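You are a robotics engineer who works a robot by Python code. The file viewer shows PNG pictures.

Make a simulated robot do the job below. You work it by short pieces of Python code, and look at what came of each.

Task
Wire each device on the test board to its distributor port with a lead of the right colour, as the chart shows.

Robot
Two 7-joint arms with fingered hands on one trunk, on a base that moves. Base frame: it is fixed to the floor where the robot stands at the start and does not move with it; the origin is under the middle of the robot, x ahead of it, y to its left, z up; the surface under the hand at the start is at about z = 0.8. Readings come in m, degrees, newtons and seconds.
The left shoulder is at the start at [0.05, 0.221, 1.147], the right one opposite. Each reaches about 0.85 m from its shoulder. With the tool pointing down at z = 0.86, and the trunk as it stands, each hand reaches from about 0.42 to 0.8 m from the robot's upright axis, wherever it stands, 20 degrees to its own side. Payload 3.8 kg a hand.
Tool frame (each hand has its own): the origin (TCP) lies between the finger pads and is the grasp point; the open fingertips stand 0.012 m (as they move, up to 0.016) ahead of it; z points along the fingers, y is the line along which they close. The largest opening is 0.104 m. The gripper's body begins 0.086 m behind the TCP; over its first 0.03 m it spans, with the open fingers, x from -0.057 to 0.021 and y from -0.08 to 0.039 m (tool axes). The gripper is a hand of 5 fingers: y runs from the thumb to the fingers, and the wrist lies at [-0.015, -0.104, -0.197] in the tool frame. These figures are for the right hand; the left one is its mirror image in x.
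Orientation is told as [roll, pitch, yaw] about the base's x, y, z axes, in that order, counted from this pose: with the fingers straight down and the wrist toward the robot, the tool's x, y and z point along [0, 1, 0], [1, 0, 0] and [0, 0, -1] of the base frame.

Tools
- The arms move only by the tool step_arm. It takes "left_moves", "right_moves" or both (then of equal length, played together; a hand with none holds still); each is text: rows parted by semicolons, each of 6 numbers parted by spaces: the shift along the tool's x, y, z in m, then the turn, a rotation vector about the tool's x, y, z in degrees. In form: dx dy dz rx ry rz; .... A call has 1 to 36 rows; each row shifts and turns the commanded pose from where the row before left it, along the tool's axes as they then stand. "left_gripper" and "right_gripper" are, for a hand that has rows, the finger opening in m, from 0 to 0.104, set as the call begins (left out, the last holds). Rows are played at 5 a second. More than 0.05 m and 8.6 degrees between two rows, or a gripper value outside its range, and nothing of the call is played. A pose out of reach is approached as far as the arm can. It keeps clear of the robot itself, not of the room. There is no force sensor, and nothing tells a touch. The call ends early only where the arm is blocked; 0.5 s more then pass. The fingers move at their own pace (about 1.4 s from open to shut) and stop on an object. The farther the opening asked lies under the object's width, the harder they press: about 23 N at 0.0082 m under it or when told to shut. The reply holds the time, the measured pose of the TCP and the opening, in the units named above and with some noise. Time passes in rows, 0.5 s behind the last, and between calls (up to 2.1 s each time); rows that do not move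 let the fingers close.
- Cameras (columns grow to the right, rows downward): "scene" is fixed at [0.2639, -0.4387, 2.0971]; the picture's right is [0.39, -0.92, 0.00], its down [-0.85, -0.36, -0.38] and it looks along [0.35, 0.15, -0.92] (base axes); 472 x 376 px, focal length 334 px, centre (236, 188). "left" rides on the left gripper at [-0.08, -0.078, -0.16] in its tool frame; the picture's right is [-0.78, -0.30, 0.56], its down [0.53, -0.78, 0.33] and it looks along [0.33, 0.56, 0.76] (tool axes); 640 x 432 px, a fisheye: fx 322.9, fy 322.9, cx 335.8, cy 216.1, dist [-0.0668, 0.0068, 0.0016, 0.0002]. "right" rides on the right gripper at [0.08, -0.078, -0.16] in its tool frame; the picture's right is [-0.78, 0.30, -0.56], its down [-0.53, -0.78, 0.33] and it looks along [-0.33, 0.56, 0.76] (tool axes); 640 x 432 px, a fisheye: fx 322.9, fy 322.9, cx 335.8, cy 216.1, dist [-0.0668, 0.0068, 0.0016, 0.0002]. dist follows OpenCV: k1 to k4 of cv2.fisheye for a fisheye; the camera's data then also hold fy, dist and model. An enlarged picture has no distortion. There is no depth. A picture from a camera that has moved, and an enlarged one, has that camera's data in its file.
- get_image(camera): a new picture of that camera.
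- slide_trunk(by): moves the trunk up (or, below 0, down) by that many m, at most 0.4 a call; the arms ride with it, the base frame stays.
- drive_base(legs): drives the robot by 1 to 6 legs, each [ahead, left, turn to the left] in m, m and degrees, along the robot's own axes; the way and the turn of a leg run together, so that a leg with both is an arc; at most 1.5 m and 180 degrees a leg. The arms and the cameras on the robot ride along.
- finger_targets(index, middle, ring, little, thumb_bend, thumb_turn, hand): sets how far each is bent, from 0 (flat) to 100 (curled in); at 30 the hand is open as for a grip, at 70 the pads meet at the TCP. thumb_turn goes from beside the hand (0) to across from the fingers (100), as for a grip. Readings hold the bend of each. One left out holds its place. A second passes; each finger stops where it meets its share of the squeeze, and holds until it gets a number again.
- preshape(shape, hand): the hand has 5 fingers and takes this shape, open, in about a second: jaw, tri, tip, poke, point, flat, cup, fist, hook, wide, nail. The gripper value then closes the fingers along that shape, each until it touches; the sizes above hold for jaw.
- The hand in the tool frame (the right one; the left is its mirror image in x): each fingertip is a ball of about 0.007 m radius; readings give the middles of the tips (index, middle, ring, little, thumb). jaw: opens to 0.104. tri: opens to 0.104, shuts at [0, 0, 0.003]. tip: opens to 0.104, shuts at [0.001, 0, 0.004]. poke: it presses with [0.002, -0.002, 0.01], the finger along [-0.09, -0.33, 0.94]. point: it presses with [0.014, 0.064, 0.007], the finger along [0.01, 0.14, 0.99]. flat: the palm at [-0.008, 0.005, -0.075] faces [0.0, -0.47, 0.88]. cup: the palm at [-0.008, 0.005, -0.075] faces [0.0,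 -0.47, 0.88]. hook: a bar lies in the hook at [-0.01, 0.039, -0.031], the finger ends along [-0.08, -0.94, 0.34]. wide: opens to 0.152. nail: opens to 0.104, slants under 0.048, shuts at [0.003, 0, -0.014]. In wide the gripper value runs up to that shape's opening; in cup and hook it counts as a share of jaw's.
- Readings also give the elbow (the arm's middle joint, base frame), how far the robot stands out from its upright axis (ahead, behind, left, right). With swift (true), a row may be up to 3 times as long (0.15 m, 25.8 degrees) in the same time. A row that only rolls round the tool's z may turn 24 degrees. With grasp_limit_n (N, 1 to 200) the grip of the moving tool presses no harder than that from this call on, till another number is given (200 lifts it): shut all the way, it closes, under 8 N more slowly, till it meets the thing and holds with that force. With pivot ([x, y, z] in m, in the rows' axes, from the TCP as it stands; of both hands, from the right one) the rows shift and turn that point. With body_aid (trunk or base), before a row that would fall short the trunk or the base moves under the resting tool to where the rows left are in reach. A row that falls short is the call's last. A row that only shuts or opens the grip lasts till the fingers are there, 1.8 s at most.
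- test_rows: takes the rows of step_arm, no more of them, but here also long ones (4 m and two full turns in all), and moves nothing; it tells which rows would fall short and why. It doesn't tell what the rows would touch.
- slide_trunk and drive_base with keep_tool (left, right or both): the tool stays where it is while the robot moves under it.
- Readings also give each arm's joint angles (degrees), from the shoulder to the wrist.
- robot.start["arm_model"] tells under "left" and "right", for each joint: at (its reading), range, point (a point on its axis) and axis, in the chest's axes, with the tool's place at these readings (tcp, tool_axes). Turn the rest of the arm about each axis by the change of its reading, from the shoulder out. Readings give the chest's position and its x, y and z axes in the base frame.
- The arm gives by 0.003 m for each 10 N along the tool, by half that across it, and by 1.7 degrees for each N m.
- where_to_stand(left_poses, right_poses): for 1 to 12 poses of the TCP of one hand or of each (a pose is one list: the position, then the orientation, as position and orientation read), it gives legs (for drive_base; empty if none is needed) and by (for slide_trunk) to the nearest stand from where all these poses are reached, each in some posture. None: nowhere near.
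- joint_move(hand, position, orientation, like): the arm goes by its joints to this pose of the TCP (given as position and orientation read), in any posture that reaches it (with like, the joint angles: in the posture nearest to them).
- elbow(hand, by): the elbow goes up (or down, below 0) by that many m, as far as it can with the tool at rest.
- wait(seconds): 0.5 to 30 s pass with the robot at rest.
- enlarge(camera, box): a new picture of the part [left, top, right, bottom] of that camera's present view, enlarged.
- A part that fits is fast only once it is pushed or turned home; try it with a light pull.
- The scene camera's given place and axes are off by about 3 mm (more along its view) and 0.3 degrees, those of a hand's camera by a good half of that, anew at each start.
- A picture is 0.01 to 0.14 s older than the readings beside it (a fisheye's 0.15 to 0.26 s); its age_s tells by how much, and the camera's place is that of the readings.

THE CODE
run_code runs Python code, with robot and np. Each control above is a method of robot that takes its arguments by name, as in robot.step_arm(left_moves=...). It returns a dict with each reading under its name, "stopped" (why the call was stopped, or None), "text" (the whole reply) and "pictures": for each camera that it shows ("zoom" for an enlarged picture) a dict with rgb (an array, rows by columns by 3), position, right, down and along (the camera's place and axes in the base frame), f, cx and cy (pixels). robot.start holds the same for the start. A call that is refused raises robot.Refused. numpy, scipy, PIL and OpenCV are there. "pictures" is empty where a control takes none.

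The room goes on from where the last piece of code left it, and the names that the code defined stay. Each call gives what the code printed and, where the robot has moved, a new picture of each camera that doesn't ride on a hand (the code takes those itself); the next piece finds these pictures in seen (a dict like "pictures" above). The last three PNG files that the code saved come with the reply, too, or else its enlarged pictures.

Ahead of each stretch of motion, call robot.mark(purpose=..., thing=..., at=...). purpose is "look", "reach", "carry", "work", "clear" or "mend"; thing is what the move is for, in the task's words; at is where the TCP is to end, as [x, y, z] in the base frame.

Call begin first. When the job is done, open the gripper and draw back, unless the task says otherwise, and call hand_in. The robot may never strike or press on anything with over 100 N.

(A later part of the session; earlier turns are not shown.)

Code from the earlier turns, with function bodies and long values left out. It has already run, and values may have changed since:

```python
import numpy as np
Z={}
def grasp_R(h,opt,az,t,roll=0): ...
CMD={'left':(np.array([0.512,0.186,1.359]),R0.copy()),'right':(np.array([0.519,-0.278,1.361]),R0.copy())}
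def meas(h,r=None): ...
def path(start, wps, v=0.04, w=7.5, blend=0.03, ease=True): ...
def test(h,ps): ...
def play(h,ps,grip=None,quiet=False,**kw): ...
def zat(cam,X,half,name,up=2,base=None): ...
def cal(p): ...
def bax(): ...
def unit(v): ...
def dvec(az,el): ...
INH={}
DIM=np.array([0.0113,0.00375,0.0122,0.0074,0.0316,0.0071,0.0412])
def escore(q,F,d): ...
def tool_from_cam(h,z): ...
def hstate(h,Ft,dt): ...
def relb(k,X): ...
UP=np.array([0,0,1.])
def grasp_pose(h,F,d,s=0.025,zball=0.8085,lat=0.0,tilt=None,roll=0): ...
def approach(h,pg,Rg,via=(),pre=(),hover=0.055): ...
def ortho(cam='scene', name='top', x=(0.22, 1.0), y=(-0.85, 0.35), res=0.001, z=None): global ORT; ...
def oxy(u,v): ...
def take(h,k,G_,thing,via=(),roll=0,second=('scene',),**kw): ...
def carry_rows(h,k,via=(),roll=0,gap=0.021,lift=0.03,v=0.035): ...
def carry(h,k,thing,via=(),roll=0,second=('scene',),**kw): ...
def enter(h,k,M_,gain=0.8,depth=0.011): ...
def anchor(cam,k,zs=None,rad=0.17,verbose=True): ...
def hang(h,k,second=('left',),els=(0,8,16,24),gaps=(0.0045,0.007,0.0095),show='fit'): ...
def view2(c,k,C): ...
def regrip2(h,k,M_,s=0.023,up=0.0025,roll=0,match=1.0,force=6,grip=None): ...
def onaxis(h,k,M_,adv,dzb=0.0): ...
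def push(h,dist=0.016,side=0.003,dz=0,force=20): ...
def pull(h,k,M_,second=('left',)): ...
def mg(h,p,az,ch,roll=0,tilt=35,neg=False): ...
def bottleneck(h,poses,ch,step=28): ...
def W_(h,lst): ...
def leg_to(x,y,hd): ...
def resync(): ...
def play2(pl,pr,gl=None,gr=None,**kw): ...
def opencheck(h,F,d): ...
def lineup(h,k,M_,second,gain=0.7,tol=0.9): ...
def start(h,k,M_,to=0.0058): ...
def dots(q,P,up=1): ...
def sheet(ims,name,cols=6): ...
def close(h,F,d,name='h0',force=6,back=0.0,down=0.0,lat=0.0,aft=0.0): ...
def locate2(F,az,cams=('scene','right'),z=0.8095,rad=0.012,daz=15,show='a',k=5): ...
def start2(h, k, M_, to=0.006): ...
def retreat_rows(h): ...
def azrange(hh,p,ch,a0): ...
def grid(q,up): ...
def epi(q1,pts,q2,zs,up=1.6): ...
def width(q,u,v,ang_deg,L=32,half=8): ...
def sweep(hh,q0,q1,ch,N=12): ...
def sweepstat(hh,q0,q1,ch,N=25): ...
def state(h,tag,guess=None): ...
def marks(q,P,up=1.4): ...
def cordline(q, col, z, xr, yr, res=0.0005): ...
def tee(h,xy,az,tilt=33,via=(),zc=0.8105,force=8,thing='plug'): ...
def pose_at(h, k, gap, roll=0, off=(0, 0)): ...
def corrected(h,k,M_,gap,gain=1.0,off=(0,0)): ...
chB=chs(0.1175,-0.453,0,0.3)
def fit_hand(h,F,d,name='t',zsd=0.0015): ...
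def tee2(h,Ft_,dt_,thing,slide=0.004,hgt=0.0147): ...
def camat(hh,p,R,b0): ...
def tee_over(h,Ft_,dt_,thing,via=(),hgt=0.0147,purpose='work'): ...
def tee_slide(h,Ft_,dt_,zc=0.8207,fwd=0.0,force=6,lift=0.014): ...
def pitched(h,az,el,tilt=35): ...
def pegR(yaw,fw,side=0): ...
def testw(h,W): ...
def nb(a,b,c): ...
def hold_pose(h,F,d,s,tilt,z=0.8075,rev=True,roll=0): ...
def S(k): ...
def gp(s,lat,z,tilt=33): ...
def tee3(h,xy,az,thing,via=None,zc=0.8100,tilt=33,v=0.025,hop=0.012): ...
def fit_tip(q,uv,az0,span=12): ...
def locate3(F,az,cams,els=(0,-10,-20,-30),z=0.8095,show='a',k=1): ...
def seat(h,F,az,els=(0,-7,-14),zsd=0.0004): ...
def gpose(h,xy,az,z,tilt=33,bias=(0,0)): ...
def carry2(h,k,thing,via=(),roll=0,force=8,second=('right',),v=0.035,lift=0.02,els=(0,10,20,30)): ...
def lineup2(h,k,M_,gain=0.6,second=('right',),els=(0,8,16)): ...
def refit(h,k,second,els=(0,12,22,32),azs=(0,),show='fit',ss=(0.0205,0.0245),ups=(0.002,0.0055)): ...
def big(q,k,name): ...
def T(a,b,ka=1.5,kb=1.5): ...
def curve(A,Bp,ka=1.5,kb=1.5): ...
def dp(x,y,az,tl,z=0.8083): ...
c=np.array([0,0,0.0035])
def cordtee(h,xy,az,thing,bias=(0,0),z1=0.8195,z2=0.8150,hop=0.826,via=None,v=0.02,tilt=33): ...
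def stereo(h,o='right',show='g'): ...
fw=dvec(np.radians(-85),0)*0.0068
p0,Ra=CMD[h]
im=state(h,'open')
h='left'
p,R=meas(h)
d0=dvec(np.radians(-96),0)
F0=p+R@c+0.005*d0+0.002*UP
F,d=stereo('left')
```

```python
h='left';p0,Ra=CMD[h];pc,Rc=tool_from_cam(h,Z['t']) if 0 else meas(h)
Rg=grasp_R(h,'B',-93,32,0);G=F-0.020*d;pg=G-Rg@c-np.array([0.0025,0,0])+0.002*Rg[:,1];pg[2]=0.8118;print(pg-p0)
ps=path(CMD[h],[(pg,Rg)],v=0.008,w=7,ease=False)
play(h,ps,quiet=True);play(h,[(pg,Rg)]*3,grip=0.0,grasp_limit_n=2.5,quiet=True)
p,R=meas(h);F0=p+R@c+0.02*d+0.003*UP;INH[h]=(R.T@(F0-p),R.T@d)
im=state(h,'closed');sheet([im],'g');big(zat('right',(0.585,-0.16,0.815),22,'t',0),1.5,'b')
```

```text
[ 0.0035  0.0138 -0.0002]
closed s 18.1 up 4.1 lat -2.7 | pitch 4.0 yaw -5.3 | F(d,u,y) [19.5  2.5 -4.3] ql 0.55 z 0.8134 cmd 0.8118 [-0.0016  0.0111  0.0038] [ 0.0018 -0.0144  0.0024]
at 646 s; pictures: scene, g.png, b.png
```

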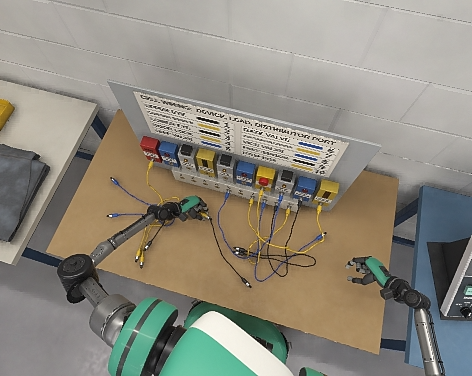

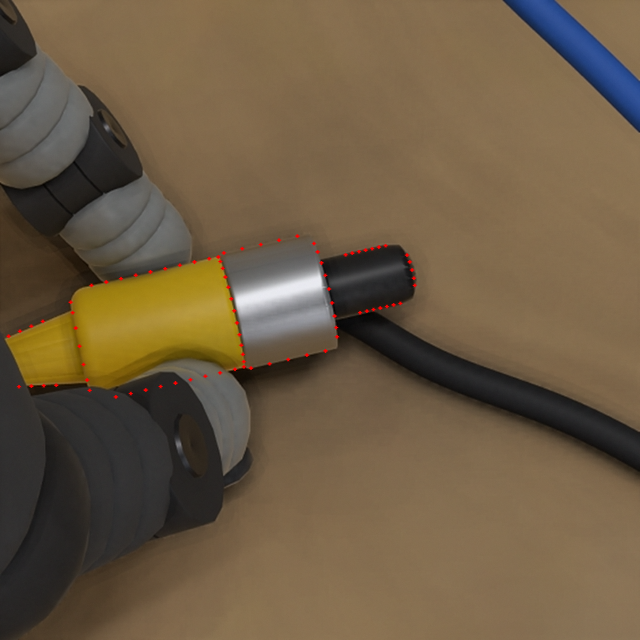

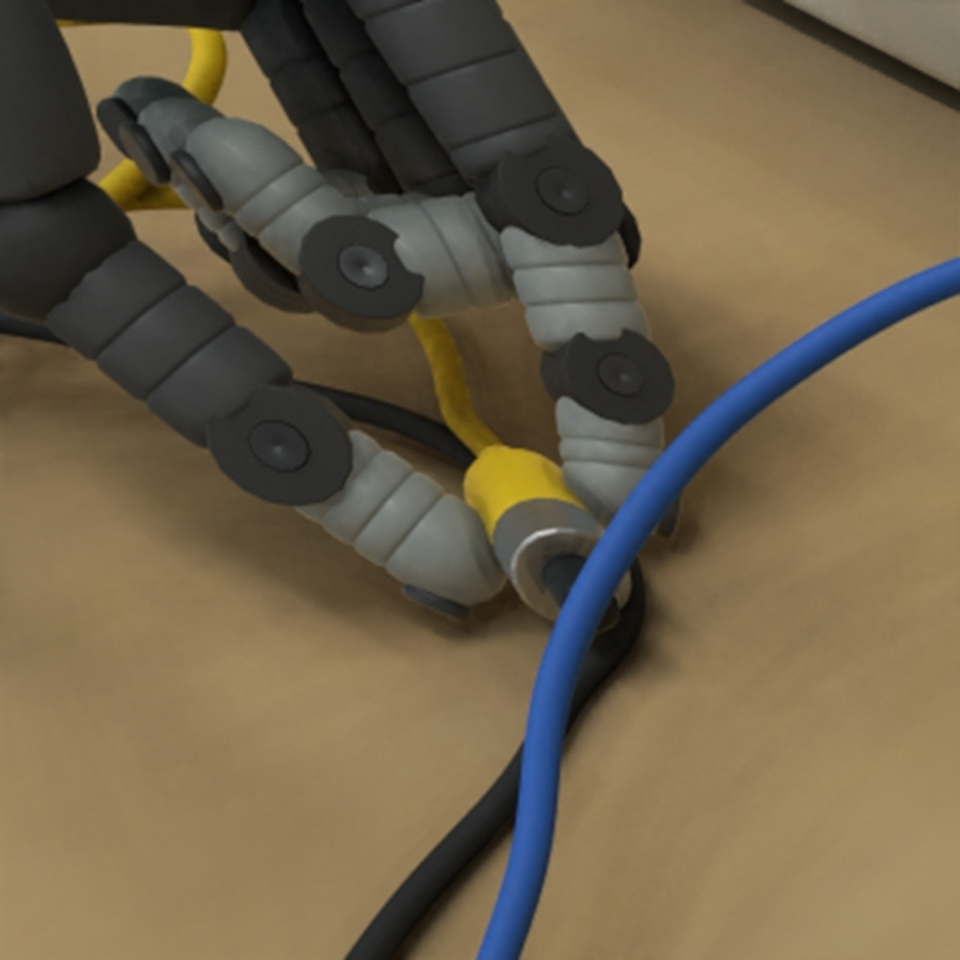

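```python
h='left';k=4
via=[(np.array([0.578,-0.20,0.862]),grasp_R(h,'B',-85,33,0)),(np.array([0.595,-0.185,0.866]),grasp_R(h,'B',-35,34,-3))]
M_=carry2(h,k,'yellow lead',via=via,roll=6,force=9,lift=0.015)
```

```text
19 every row is in reach
left t 652.6 pos [ 0.6658 -0.1611  0.8512] err mm [-0.5  1.2  1.7] rot [-0.2  0.   0.2] open 0.0075 q [27.7, 26.1, -34.1, 91.8, -8.8, -98.6, 139.8] 
tips [-0.0016  0.0111  0.0038] [ 0.0021 -0.0123  0.0023]
ring [-18.5   0.3  -1.1] tip [-7.3 -0.7 -0.3] az/el [-5.1  4.3] ql 0.47 s 18.5 up 1.4 lat -1.8 | pitch 5.2 yaw -10.8 | F(d,u,y) [19.6  0.2 -5.3] | tool-cmd [2.9 2.3 1.5]
at 653 s; pictures: scene, fit.png
```

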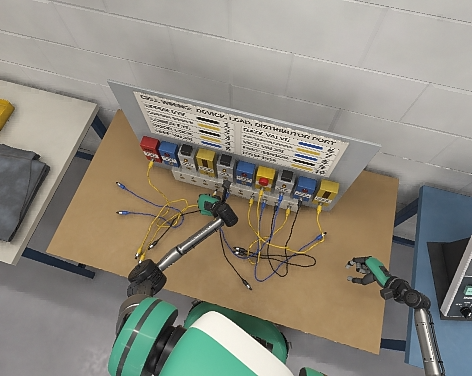

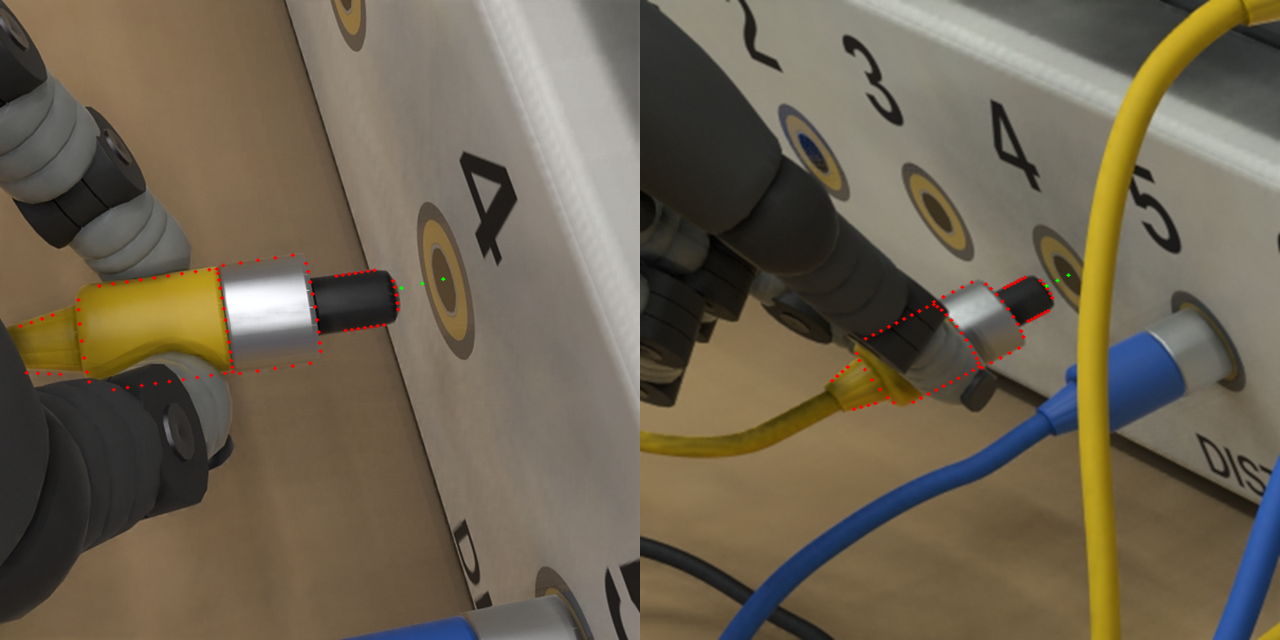

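```python
M_=lineup2(h,k,M_,els=(0,8))
tp=relb(k,M_[0]+DIM[0]*M_[1])
if abs(tp[1])<2 and abs(tp[2])<2 and M_[0] is not None:
    start2(h,k,M_);M_=hang(h,k,('right',),els=(0,8),gaps=(.0045,.007,.0095))
```

```text
ring [-13.4  -0.2  -1.4] tip [-2.1 -0.5 -0.7] az/el [-1.3  3.3] ql 0.39 s 18.5 up 1.2 lat -2.4 | pitch 5.0 yaw -10.1 | F(d,u,y) [19.6  0.  -5.6] | tool-cmd [3.4 2.  1.2]
ring [-7.9  0.4 -0.3] az/el [-1.7  1.8] ql 0.44 s 17.8 up 0.6 lat -1.0 | pitch 3.5 yaw -10.3 | F(d,u,y) [19.3 -1.2 -4.2] | tool-cmd [2.1 1.7 1.1]
at 658 s; pictures: scene, fit.png
```

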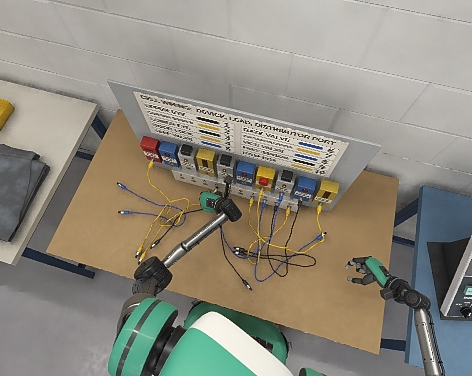

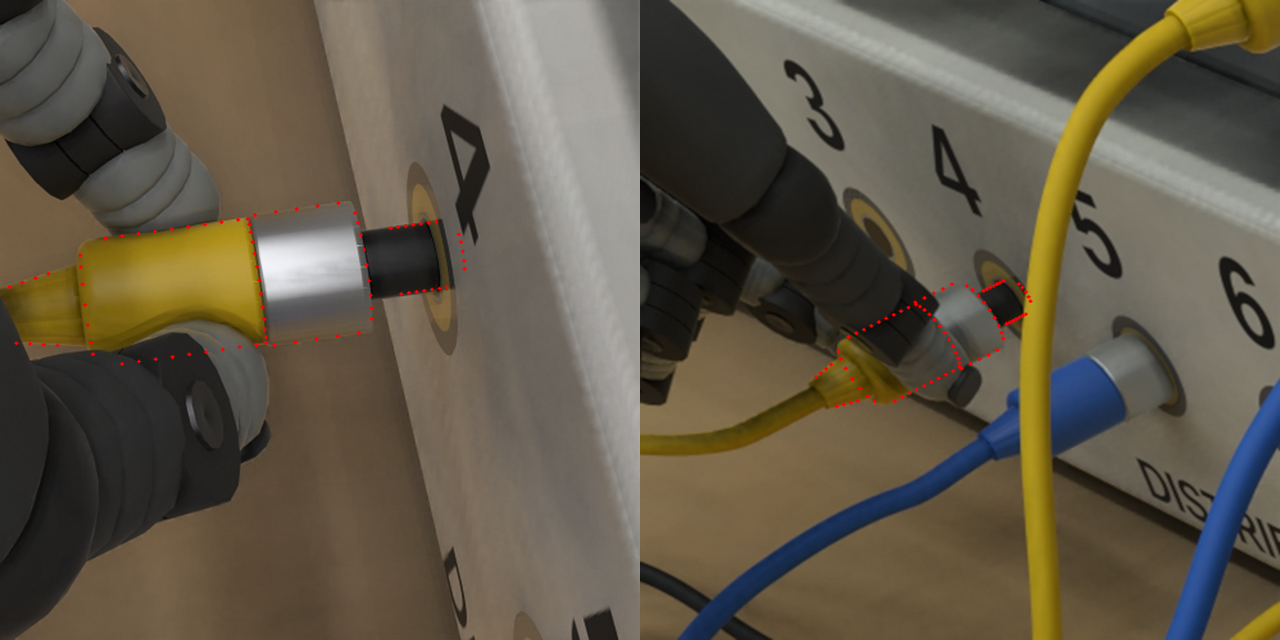

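```python
r=push(h,0.016,side=0.0045,dz=0.0,force=18);M_=hang(h,k,('right',),els=(0,),gaps=(0,0.002,0.0045))
```

```text
left t 658.8 pos [ 0.6889 -0.1626  0.8537] err mm [-5.6  2.   1.2] rot [-0.   0.5  0.8] open 0.0066 q [33.4, 21.4, -34.0, 82.7, -9.7, -99.2, 139.8] 
ring [-0.1 -0.2 -0.4] az/el [ 0.6 -0.2] ql 0.33 s 14.3 up 0.1 lat 0.8 | pitch 2.0 yaw -8.3 | F(d,u,y) [16.3 -2.3 -1.3] | tool-cmd [-2.6  3.1  2.3]
at 660 s; pictures: scene, fit.png
```

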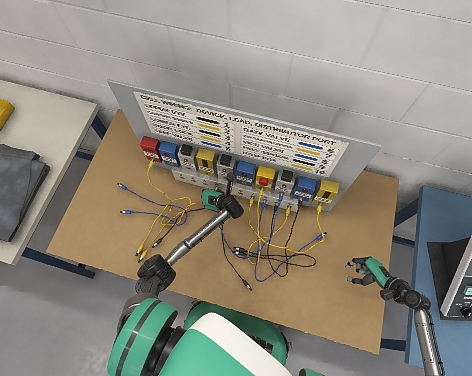

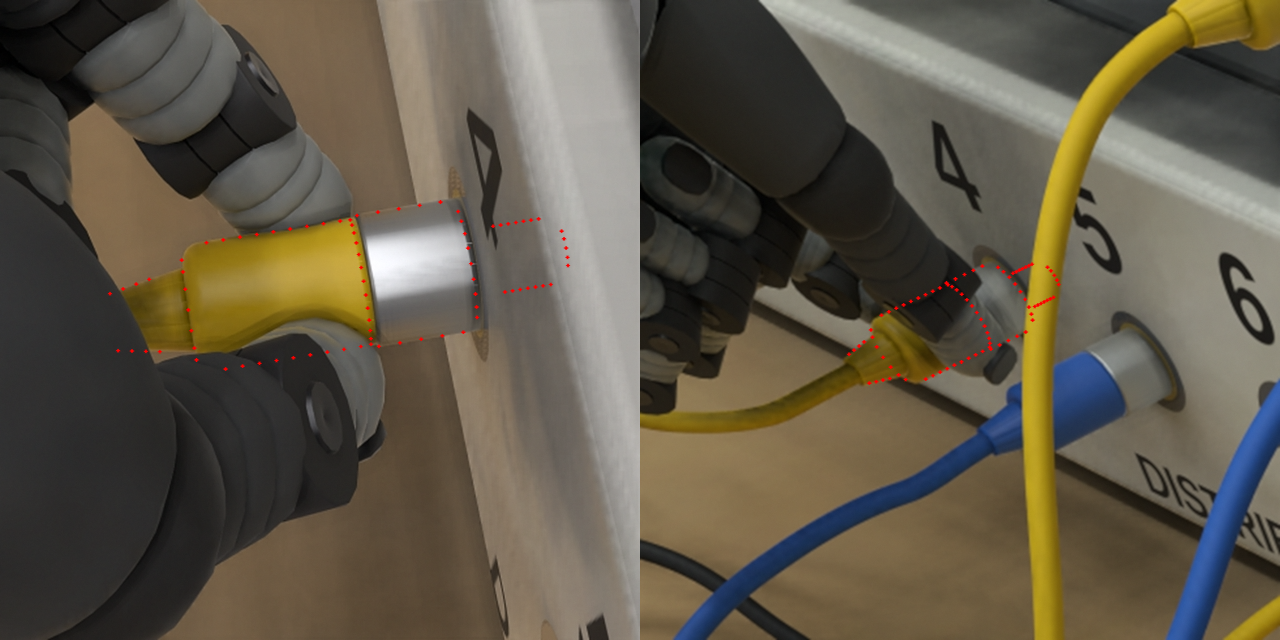

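```python
M2=pull(h,k,M_,('right',));ortho('scene','top',x=(0.22,0.82),y=(-0.8,0.4));big(zat('right',(0.5,-0.05,0.82),75,'t',0),1.5,'b')
```

```text
left t 661.0 pos [ 0.6862 -0.1639  0.8532] err mm [ 2.2  0.9 -0.1] rot [-0.   0.2  0.5] open 0.0063 q [32.2, 22.1, -33.8, 84.8, -9.9, -99.5, 139.9] 
ring [-0.3 -0.4  0.4] az/el [ 1.8 -0.1] ql 0.33 s 17.2 up 0.9 lat -0.1 | pitch 1.9 yaw -6.7 | F(d,u,y) [19.  -1.4 -2.1] | tool-cmd [4.8 2.3 1.4]
HOLDS
at 662 s; pictures: scene, a.png, top.png, b.png
```

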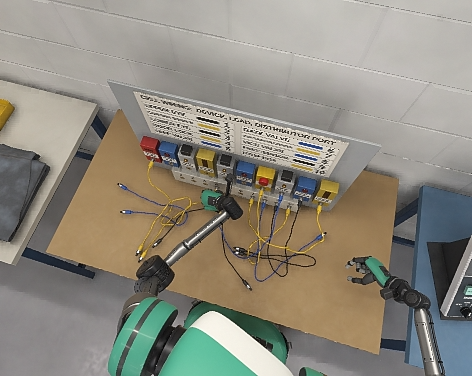

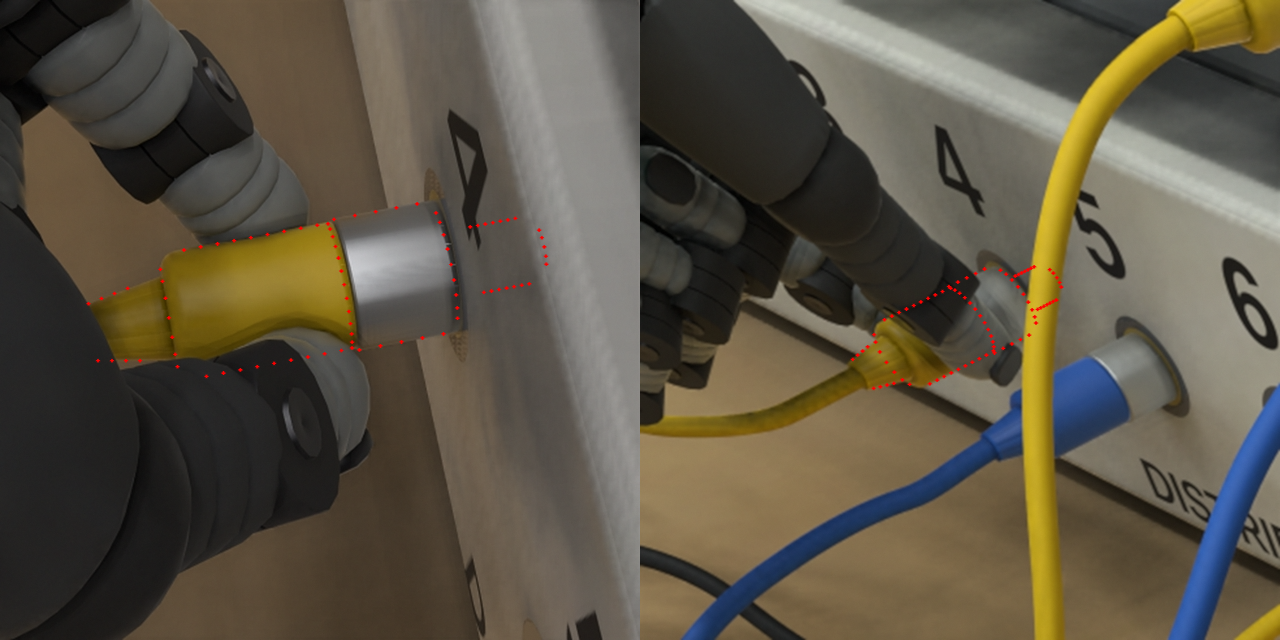

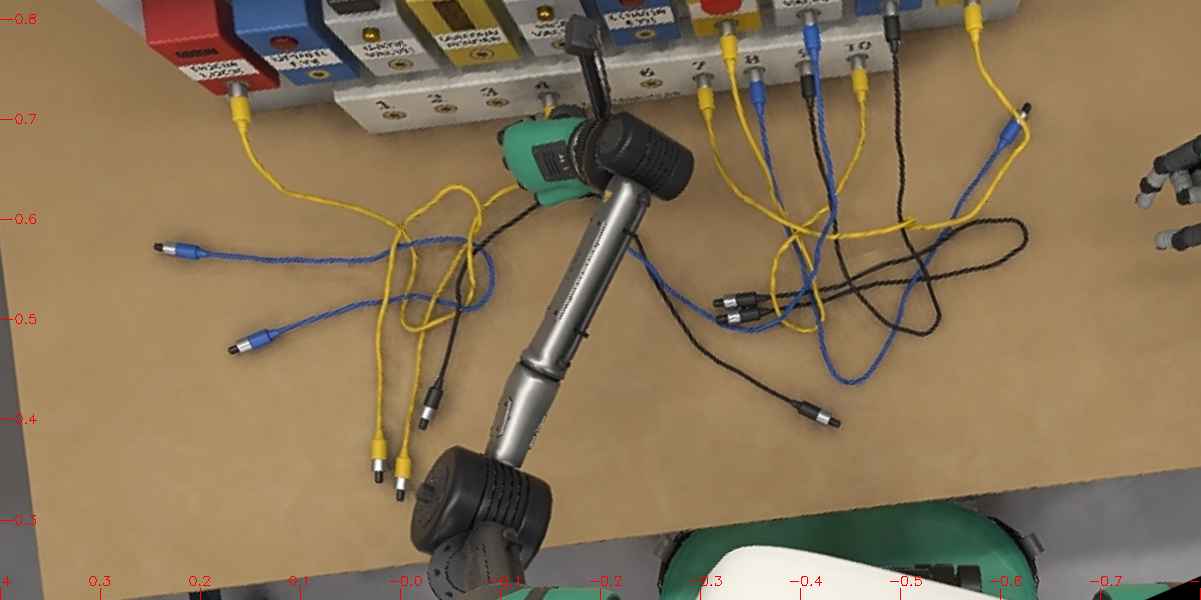

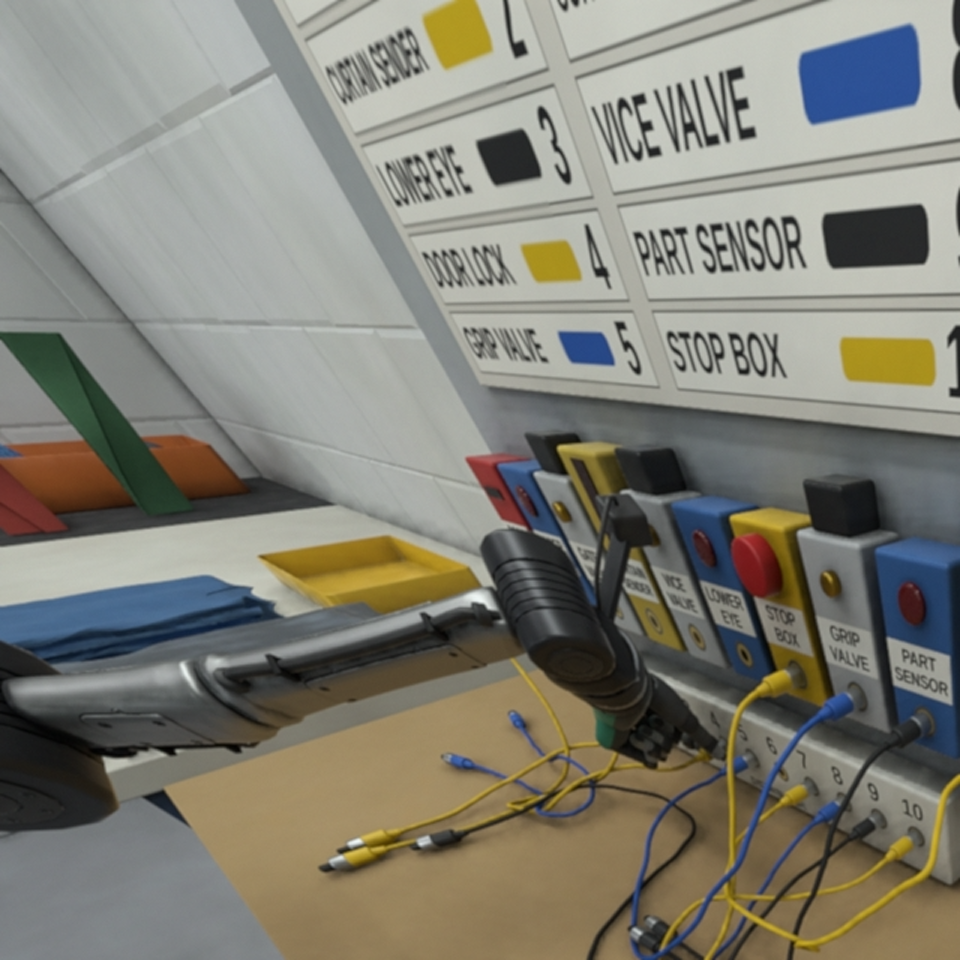

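```python
qa=cal(zat('scene',(0.51,-0.37,0.81),26,'t',0));qb=cal(zat('right',(0.51,-0.37,0.81),60,'t',0));big(qa,2.2,'a');big(qb,1.5,'b')
print(qa['rgb'].shape)
for az in(60,80,95,110):print(az,[round(mg('left',(0.505,-0.35,0.81),az,chB,tilt=t_)) for t_ in(25,33)])
for p_,az in[((0.42,-0.03,0.81),-195),((0.42,-0.03,0.81),165),((0.355,-0.002,0.81),-185),((0.367,0.022,0.81),-180),((0.41,-0.41,0.81),-118),((0.57,0.21,0.81),85),((0.48,0.14,0.81),110)]:print(p_,az,round(mg('left',p_,az,chB,tilt=33)))
```

```text
(376, 472, 3)
60 [19, 17]
80 [19, 16]
95 [21, 16]
110 [23, 16]
(0.42, -0.03, 0.81) -195 24
(0.42, -0.03, 0.81) 165 24
(0.355, -0.002, 0.81) -185 28
(0.367, 0.022, 0.81) -180 26
(0.41, -0.41, 0.81) -118 22
(0.57, 0.21, 0.81) 85 -1
(0.48, 0.14, 0.81) 110 9
at 662 s; pictures: a.png, b.png
```

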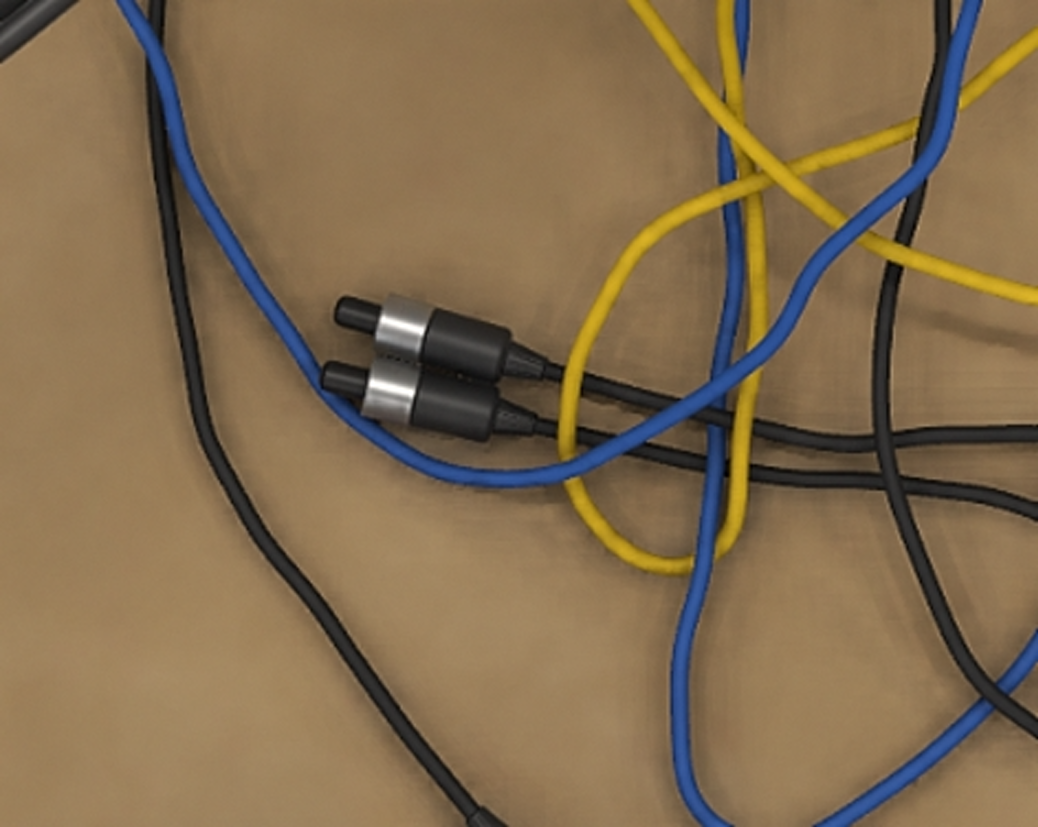

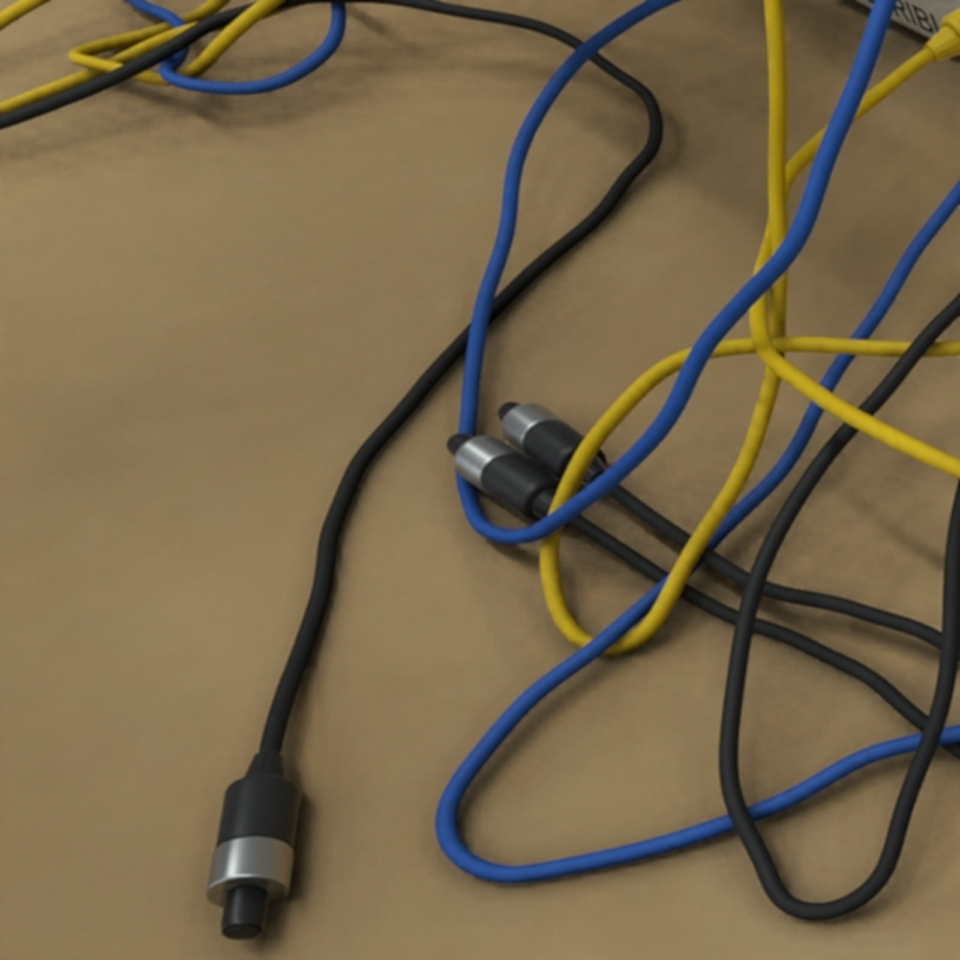

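```python
qa=cal(zat('scene',(0.42,-0.01,0.81),34,'t',0));qb=cal(zat('right',(0.41,-0.01,0.81),30,'t',0));big(qa,2.2,'a');big(qb,1.5,'b')
Fk,dk=locate3(np.array([0.40,-0.026]),165,('scene','right'),els=(0,-10),show='c')
FR,dR=locate3(np.array([0.331,-0.002]),175,('scene','right'),els=(0,),show='c')
FL,dL=locate3(np.array([0.346,0.022]),180,('scene','right'),els=(0,),show='c')
```

```text
F [ 0.4017 -0.0262  0.8091] [157.9  -4.2] ql 0.67 z at s22 0.8107
F [ 0.3304 -0.0017  0.8094] [174.9   0.7] ql 0.74 z at s22 0.8092
F [0.3485 0.0203 0.8094] [179.9   0.8] ql 0.71 z at s22 0.8091
at 662 s; pictures: a.png, b.png, c.png
```

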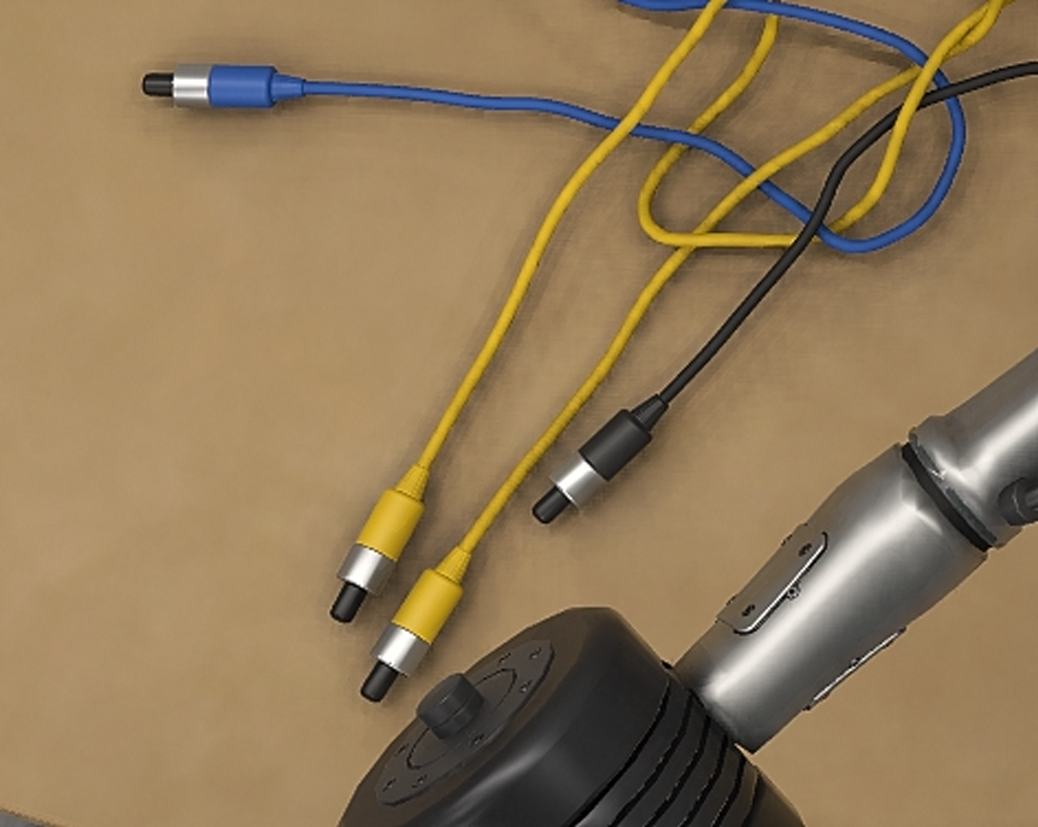

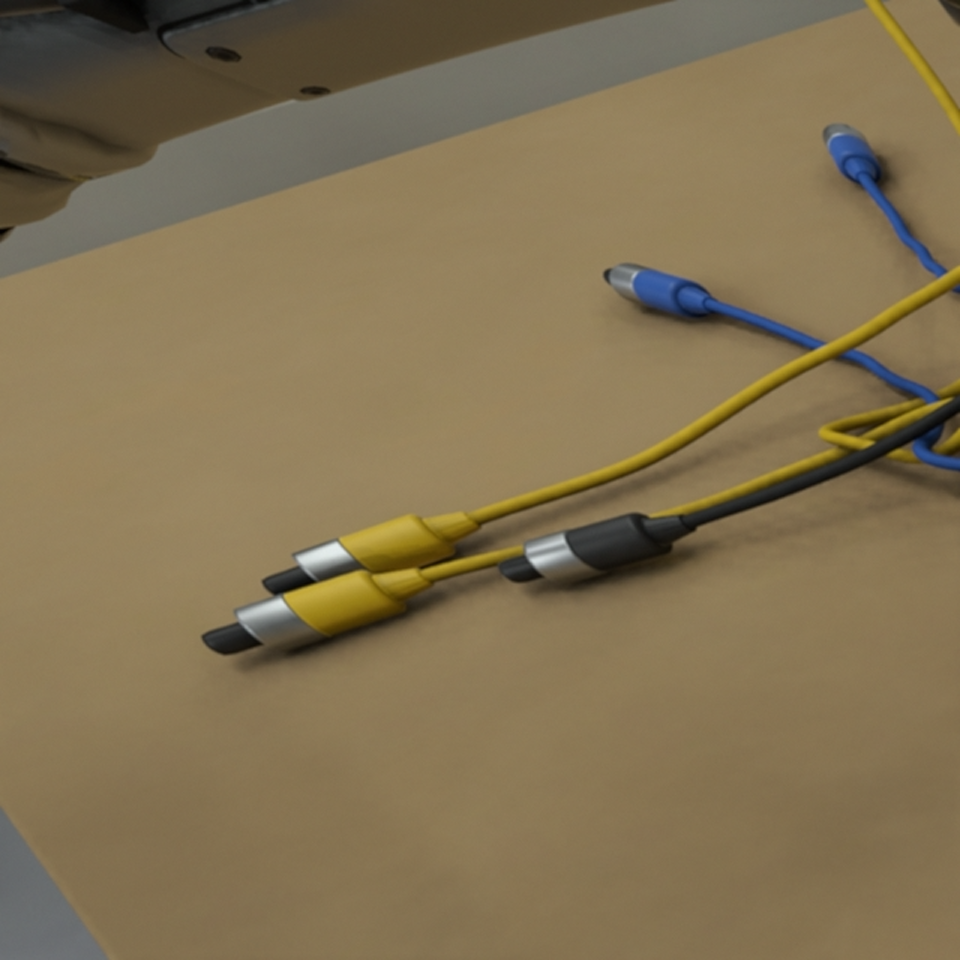

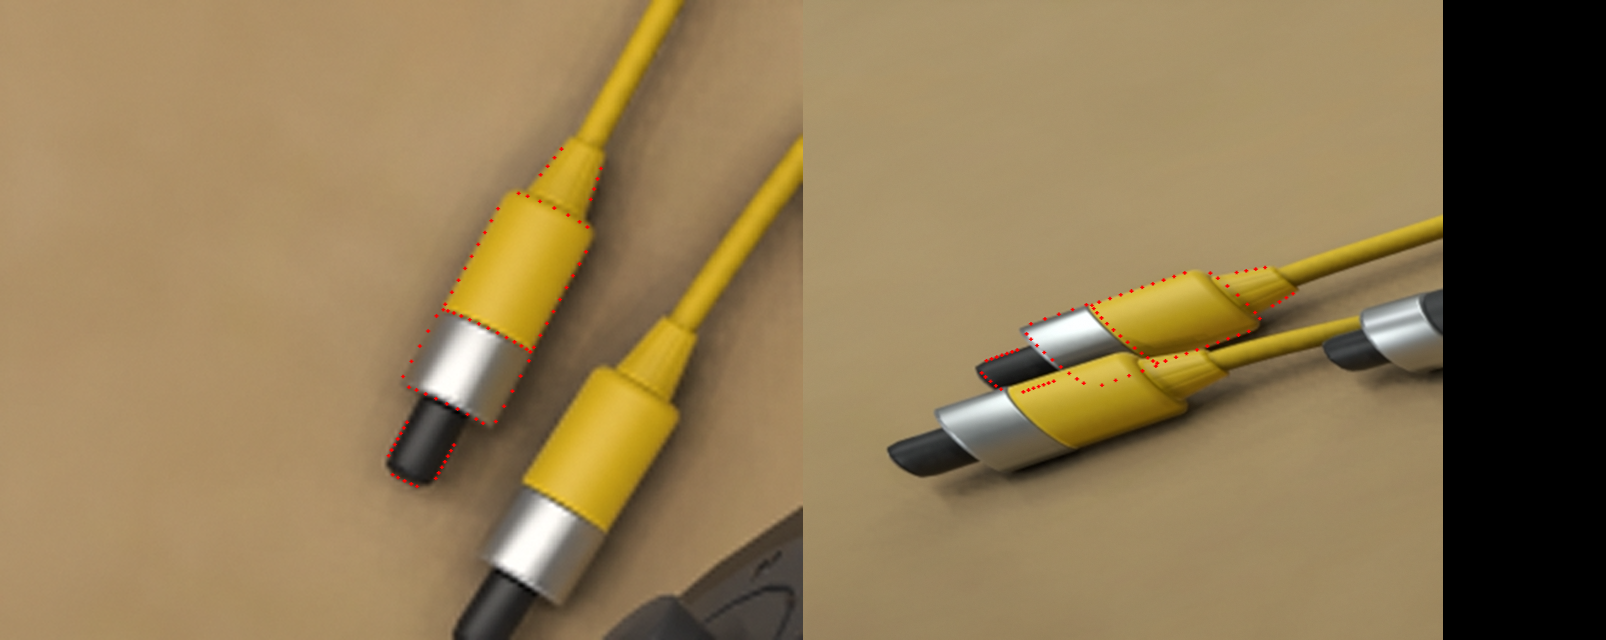

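```python
h='left'
via=[(np.array([0.58,-0.15,0.905]),grasp_R(h,'B',-50,33,0)),(np.array([0.50,-0.10,0.90]),grasp_R(h,'B',-120,33,0)),(np.array([0.44,-0.05,0.88]),grasp_R(h,'B',-180,33,0))]
pg,Rg=grasp_pose(h,Fk,dk,s=0.023,tilt=33);pre,wp=retreat_rows(h)
ps=approach(h,pg+0.004*UP,Rg,[wp]+via,pre,0.04);print(len(ps),test(h,ps)['text'])
for p_,R_ in ps[::4]:print(np.round(p_,3),np.round(p_+R_@np.array([0.015,-0.104,-0.197]),3),np.round(p_+R_@np.array([-0.08,-0.078,-0.16]),3))
```

```text
36 every row is in reach
left fingertips at the last pose, as now bent (base frame): [[0.417, -0.048, 0.813], [0.459, -0.049, 0.863], [0.476, -0.054, 0.861], [0.489, -0.058, 0.861], [0.429, -0.026, 0.813]]
[ 0.684 -0.165  0.853] [ 0.592 -0.279  1.022] [ 0.682 -0.226  1.039]
[ 0.641 -0.165  0.895] [ 0.52  -0.253  1.061] [ 0.62  -0.226  1.08 ]
[ 0.604 -0.156  0.901] [ 0.45  -0.179  1.061] [ 0.549 -0.207  1.081]
[ 0.568 -0.143  0.904] [ 0.419 -0.091  1.061] [ 0.491 -0.164  1.082]
[ 0.534 -0.121  0.902] [ 0.43  -0.002  1.059] [ 0.456 -0.102  1.08 ]
[ 0.5 -0.1  0.9] [0.47  0.056 1.057] [ 0.443 -0.044  1.078]
[ 0.47  -0.075  0.89 ] [0.521 0.075 1.047] [0.448 0.002 1.068]
[ 0.441 -0.051  0.88 ] [0.559 0.055 1.037] [0.46  0.028 1.057]
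[ 0.424 -0.035  0.83 ] [0.564 0.02  0.995] [0.46  0.034 1.008]
at 662 s; pictures: scene
```

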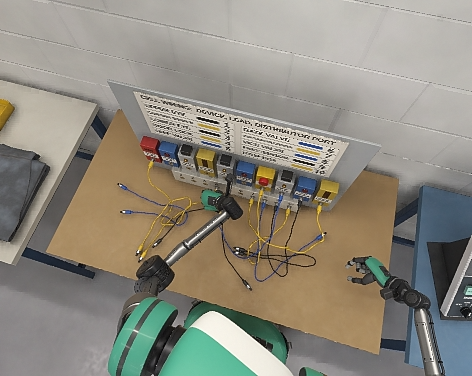

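```python
h='left';n,t=bax();pre=[(p+0.002*n,R) for p,R in pre]
ps=approach(h,pg+0.004*UP,Rg,[wp]+via,pre,0.04)
robot.mark(purpose='clear',thing='plug in port 4',at=wp[0].tolist());play(h,ps[:2],grip=0.024,quiet=True)
robot.mark(purpose='reach',thing='plug of a black lead',at=pg.tolist())
r=play(h,ps[2:]+[ps[-1]]);F,d=seat(h,Fk,158,els=(0,-7))
ortho('left','o',x=(0.30,0.46),y=(-0.09,0.06),res=0.0002,z=0.8095)
```

```text
left t 670.5 pos [ 0.4249 -0.0357  0.8172] err mm [ 0.4 -0.3  1.6] rot [-0.2  0.5  0.2] open 0.0235 q [36.5, 57.9, -47.5, 67.5, 95.8, -108.8, -100.0] 
open: s 19.6 up -2.4 lat -1.6 | pitch 1.2 yaw 0.7 | F(d,u,y) [21.6 -4.8 -1.4] ql 0.86 [ 0.4044 -0.0264  0.8087] [158.7  -4.9] tcp [ 0.4234 -0.0355  0.8158]
at 670 s; pictures: scene, g.png, o.png
```

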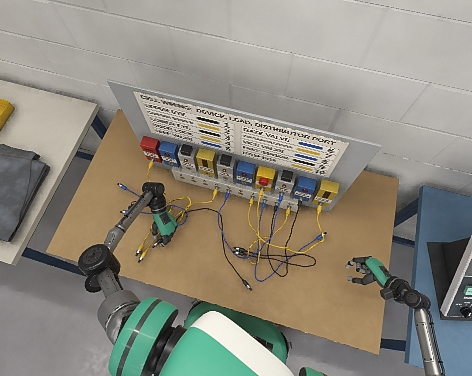

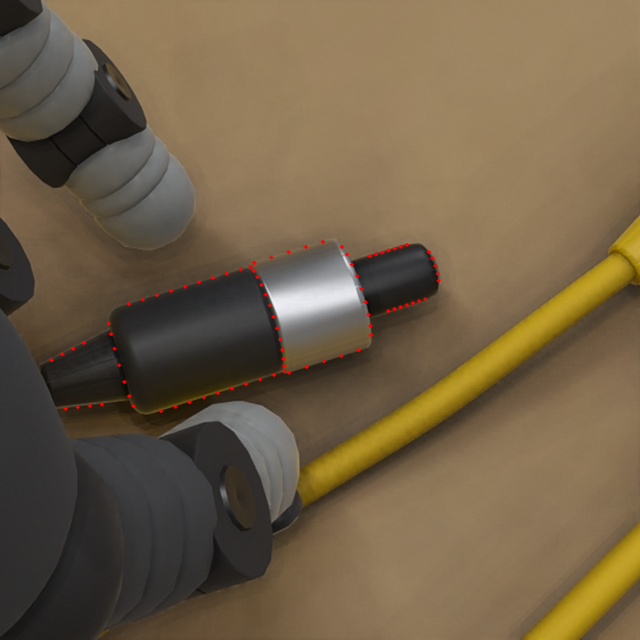

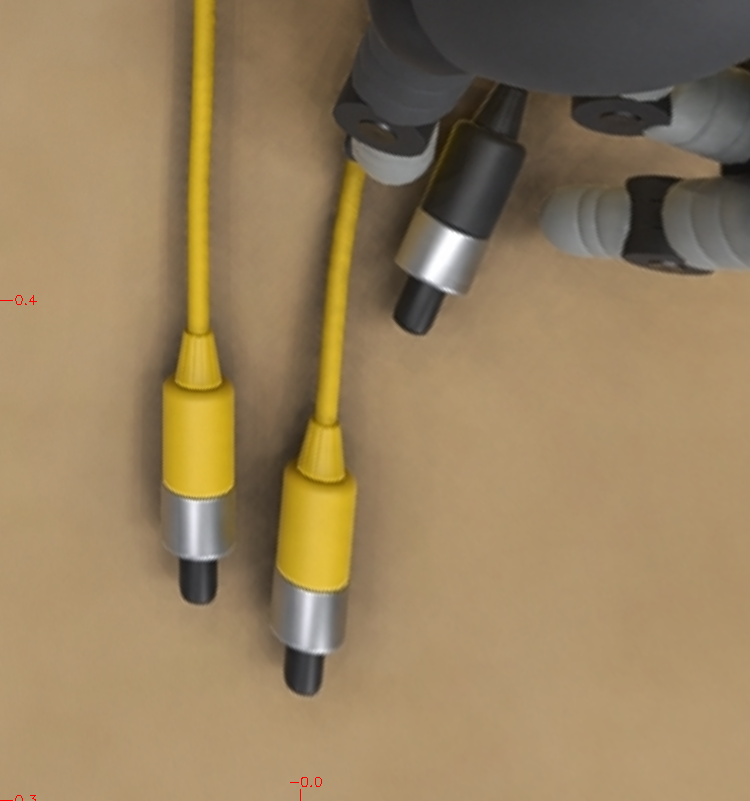

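```python
h='left';p0,Ra=CMD[h];dh=unit(np.r_[d[:2],0]);p1=p0-0.003*dh
play(h,[(p1,Ra),(np.r_[p1[:2],0.8135],Ra),(np.r_[p1[:2],0.8105],Ra)],grip=0.018,quiet=True);p1=np.r_[p1[:2],0.8105]
play(h,[(p1,Ra)]*3,grip=0.0,grasp_limit_n=4,quiet=True)
p,R=meas(h);F0=p+R@c+0.0225*d+0.002*UP;INH[h]=(R.T@(F0-p),R.T@d)
im=state(h,'closed');sheet([im],'g');big(zat('right',(0.42,-0.03,0.815),16,'t',0),1.5,'b')
```

```text
closed s 23.4 up 1.7 lat -0.6 | pitch 3.1 yaw 1.8 | F(d,u,y) [25.3  0.1  0.1] ql 0.55 z 0.8120 cmd 0.8105 [-0.0006  0.0122  0.0044] [-0.0011 -0.0136  0.0031]
at 673 s; pictures: scene, g.png, b.png
```

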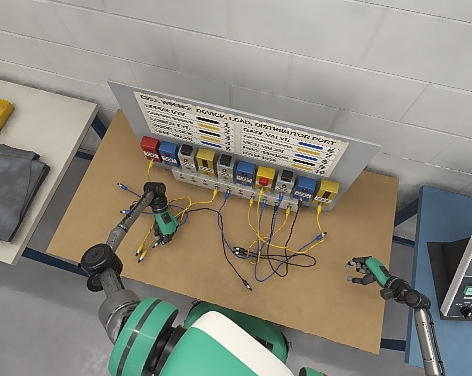

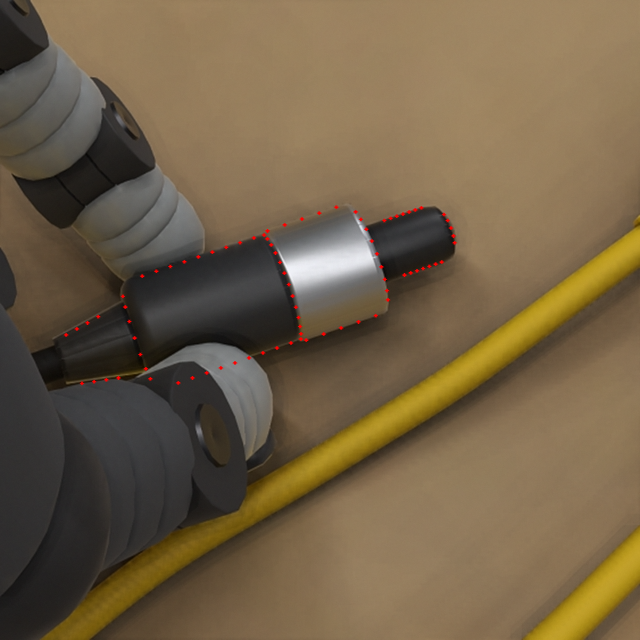

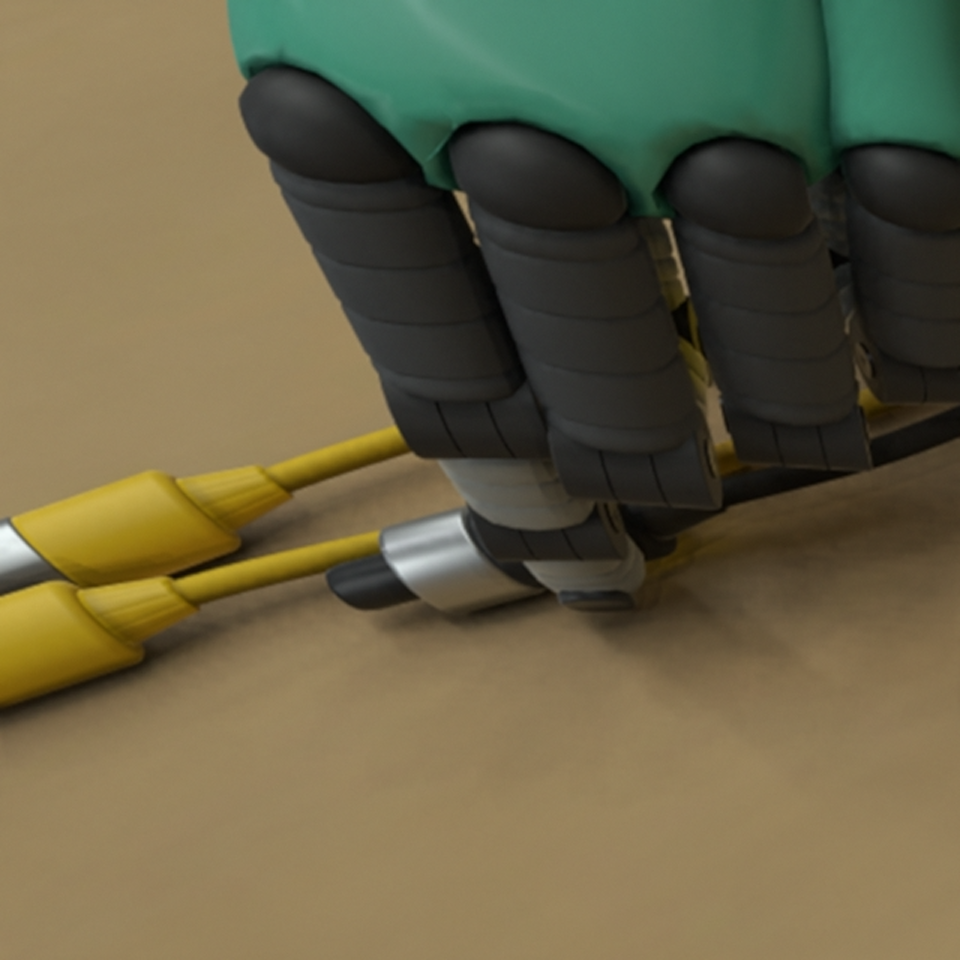

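```python
h='left';z0=CMD[h][0][2]-0.0029+0.0005
W=[dp(0.39,-0.038,166,32,z0),dp(0.350,-0.038,172,32,z0)]
ps=path(CMD[h],W,v=0.018,w=6,blend=0.015)
robot.mark(purpose='carry',thing='plug of a black lead toward port 1',at=ps[-1][0].tolist())
play(h,ps+[ps[-1]]);im=state(h,'dragged');sheet([im],'g')
ortho('left','o',x=(0.27,0.42),y=(-0.08,0.06),res=0.0002,z=0.8095);big(zat('scene',(0.45,-0.03,0.81),45,'t',0),2.2,'a')
```

```text
left t 674.5 pos [ 0.3527 -0.0415  0.8137] err mm [ 0.9 -3.2  2.6] rot [-0.1  0.5  0.2] open 0.0112 q [19.1, 71.5, -42.5, 81.3, 109.8, -95.9, -89.8] 
dragged s 23.2 up 0.3 lat -0.4 | pitch 0.3 yaw 0.4 | F(d,u,y) [25.3 -2.4 -0.3] ql 0.52 z 0.8137 cmd 0.8111 [-0.0006  0.0122  0.0044] [-0.0011 -0.0136  0.0031]
at 675 s; pictures: scene, g.png, o.png, a.png
```

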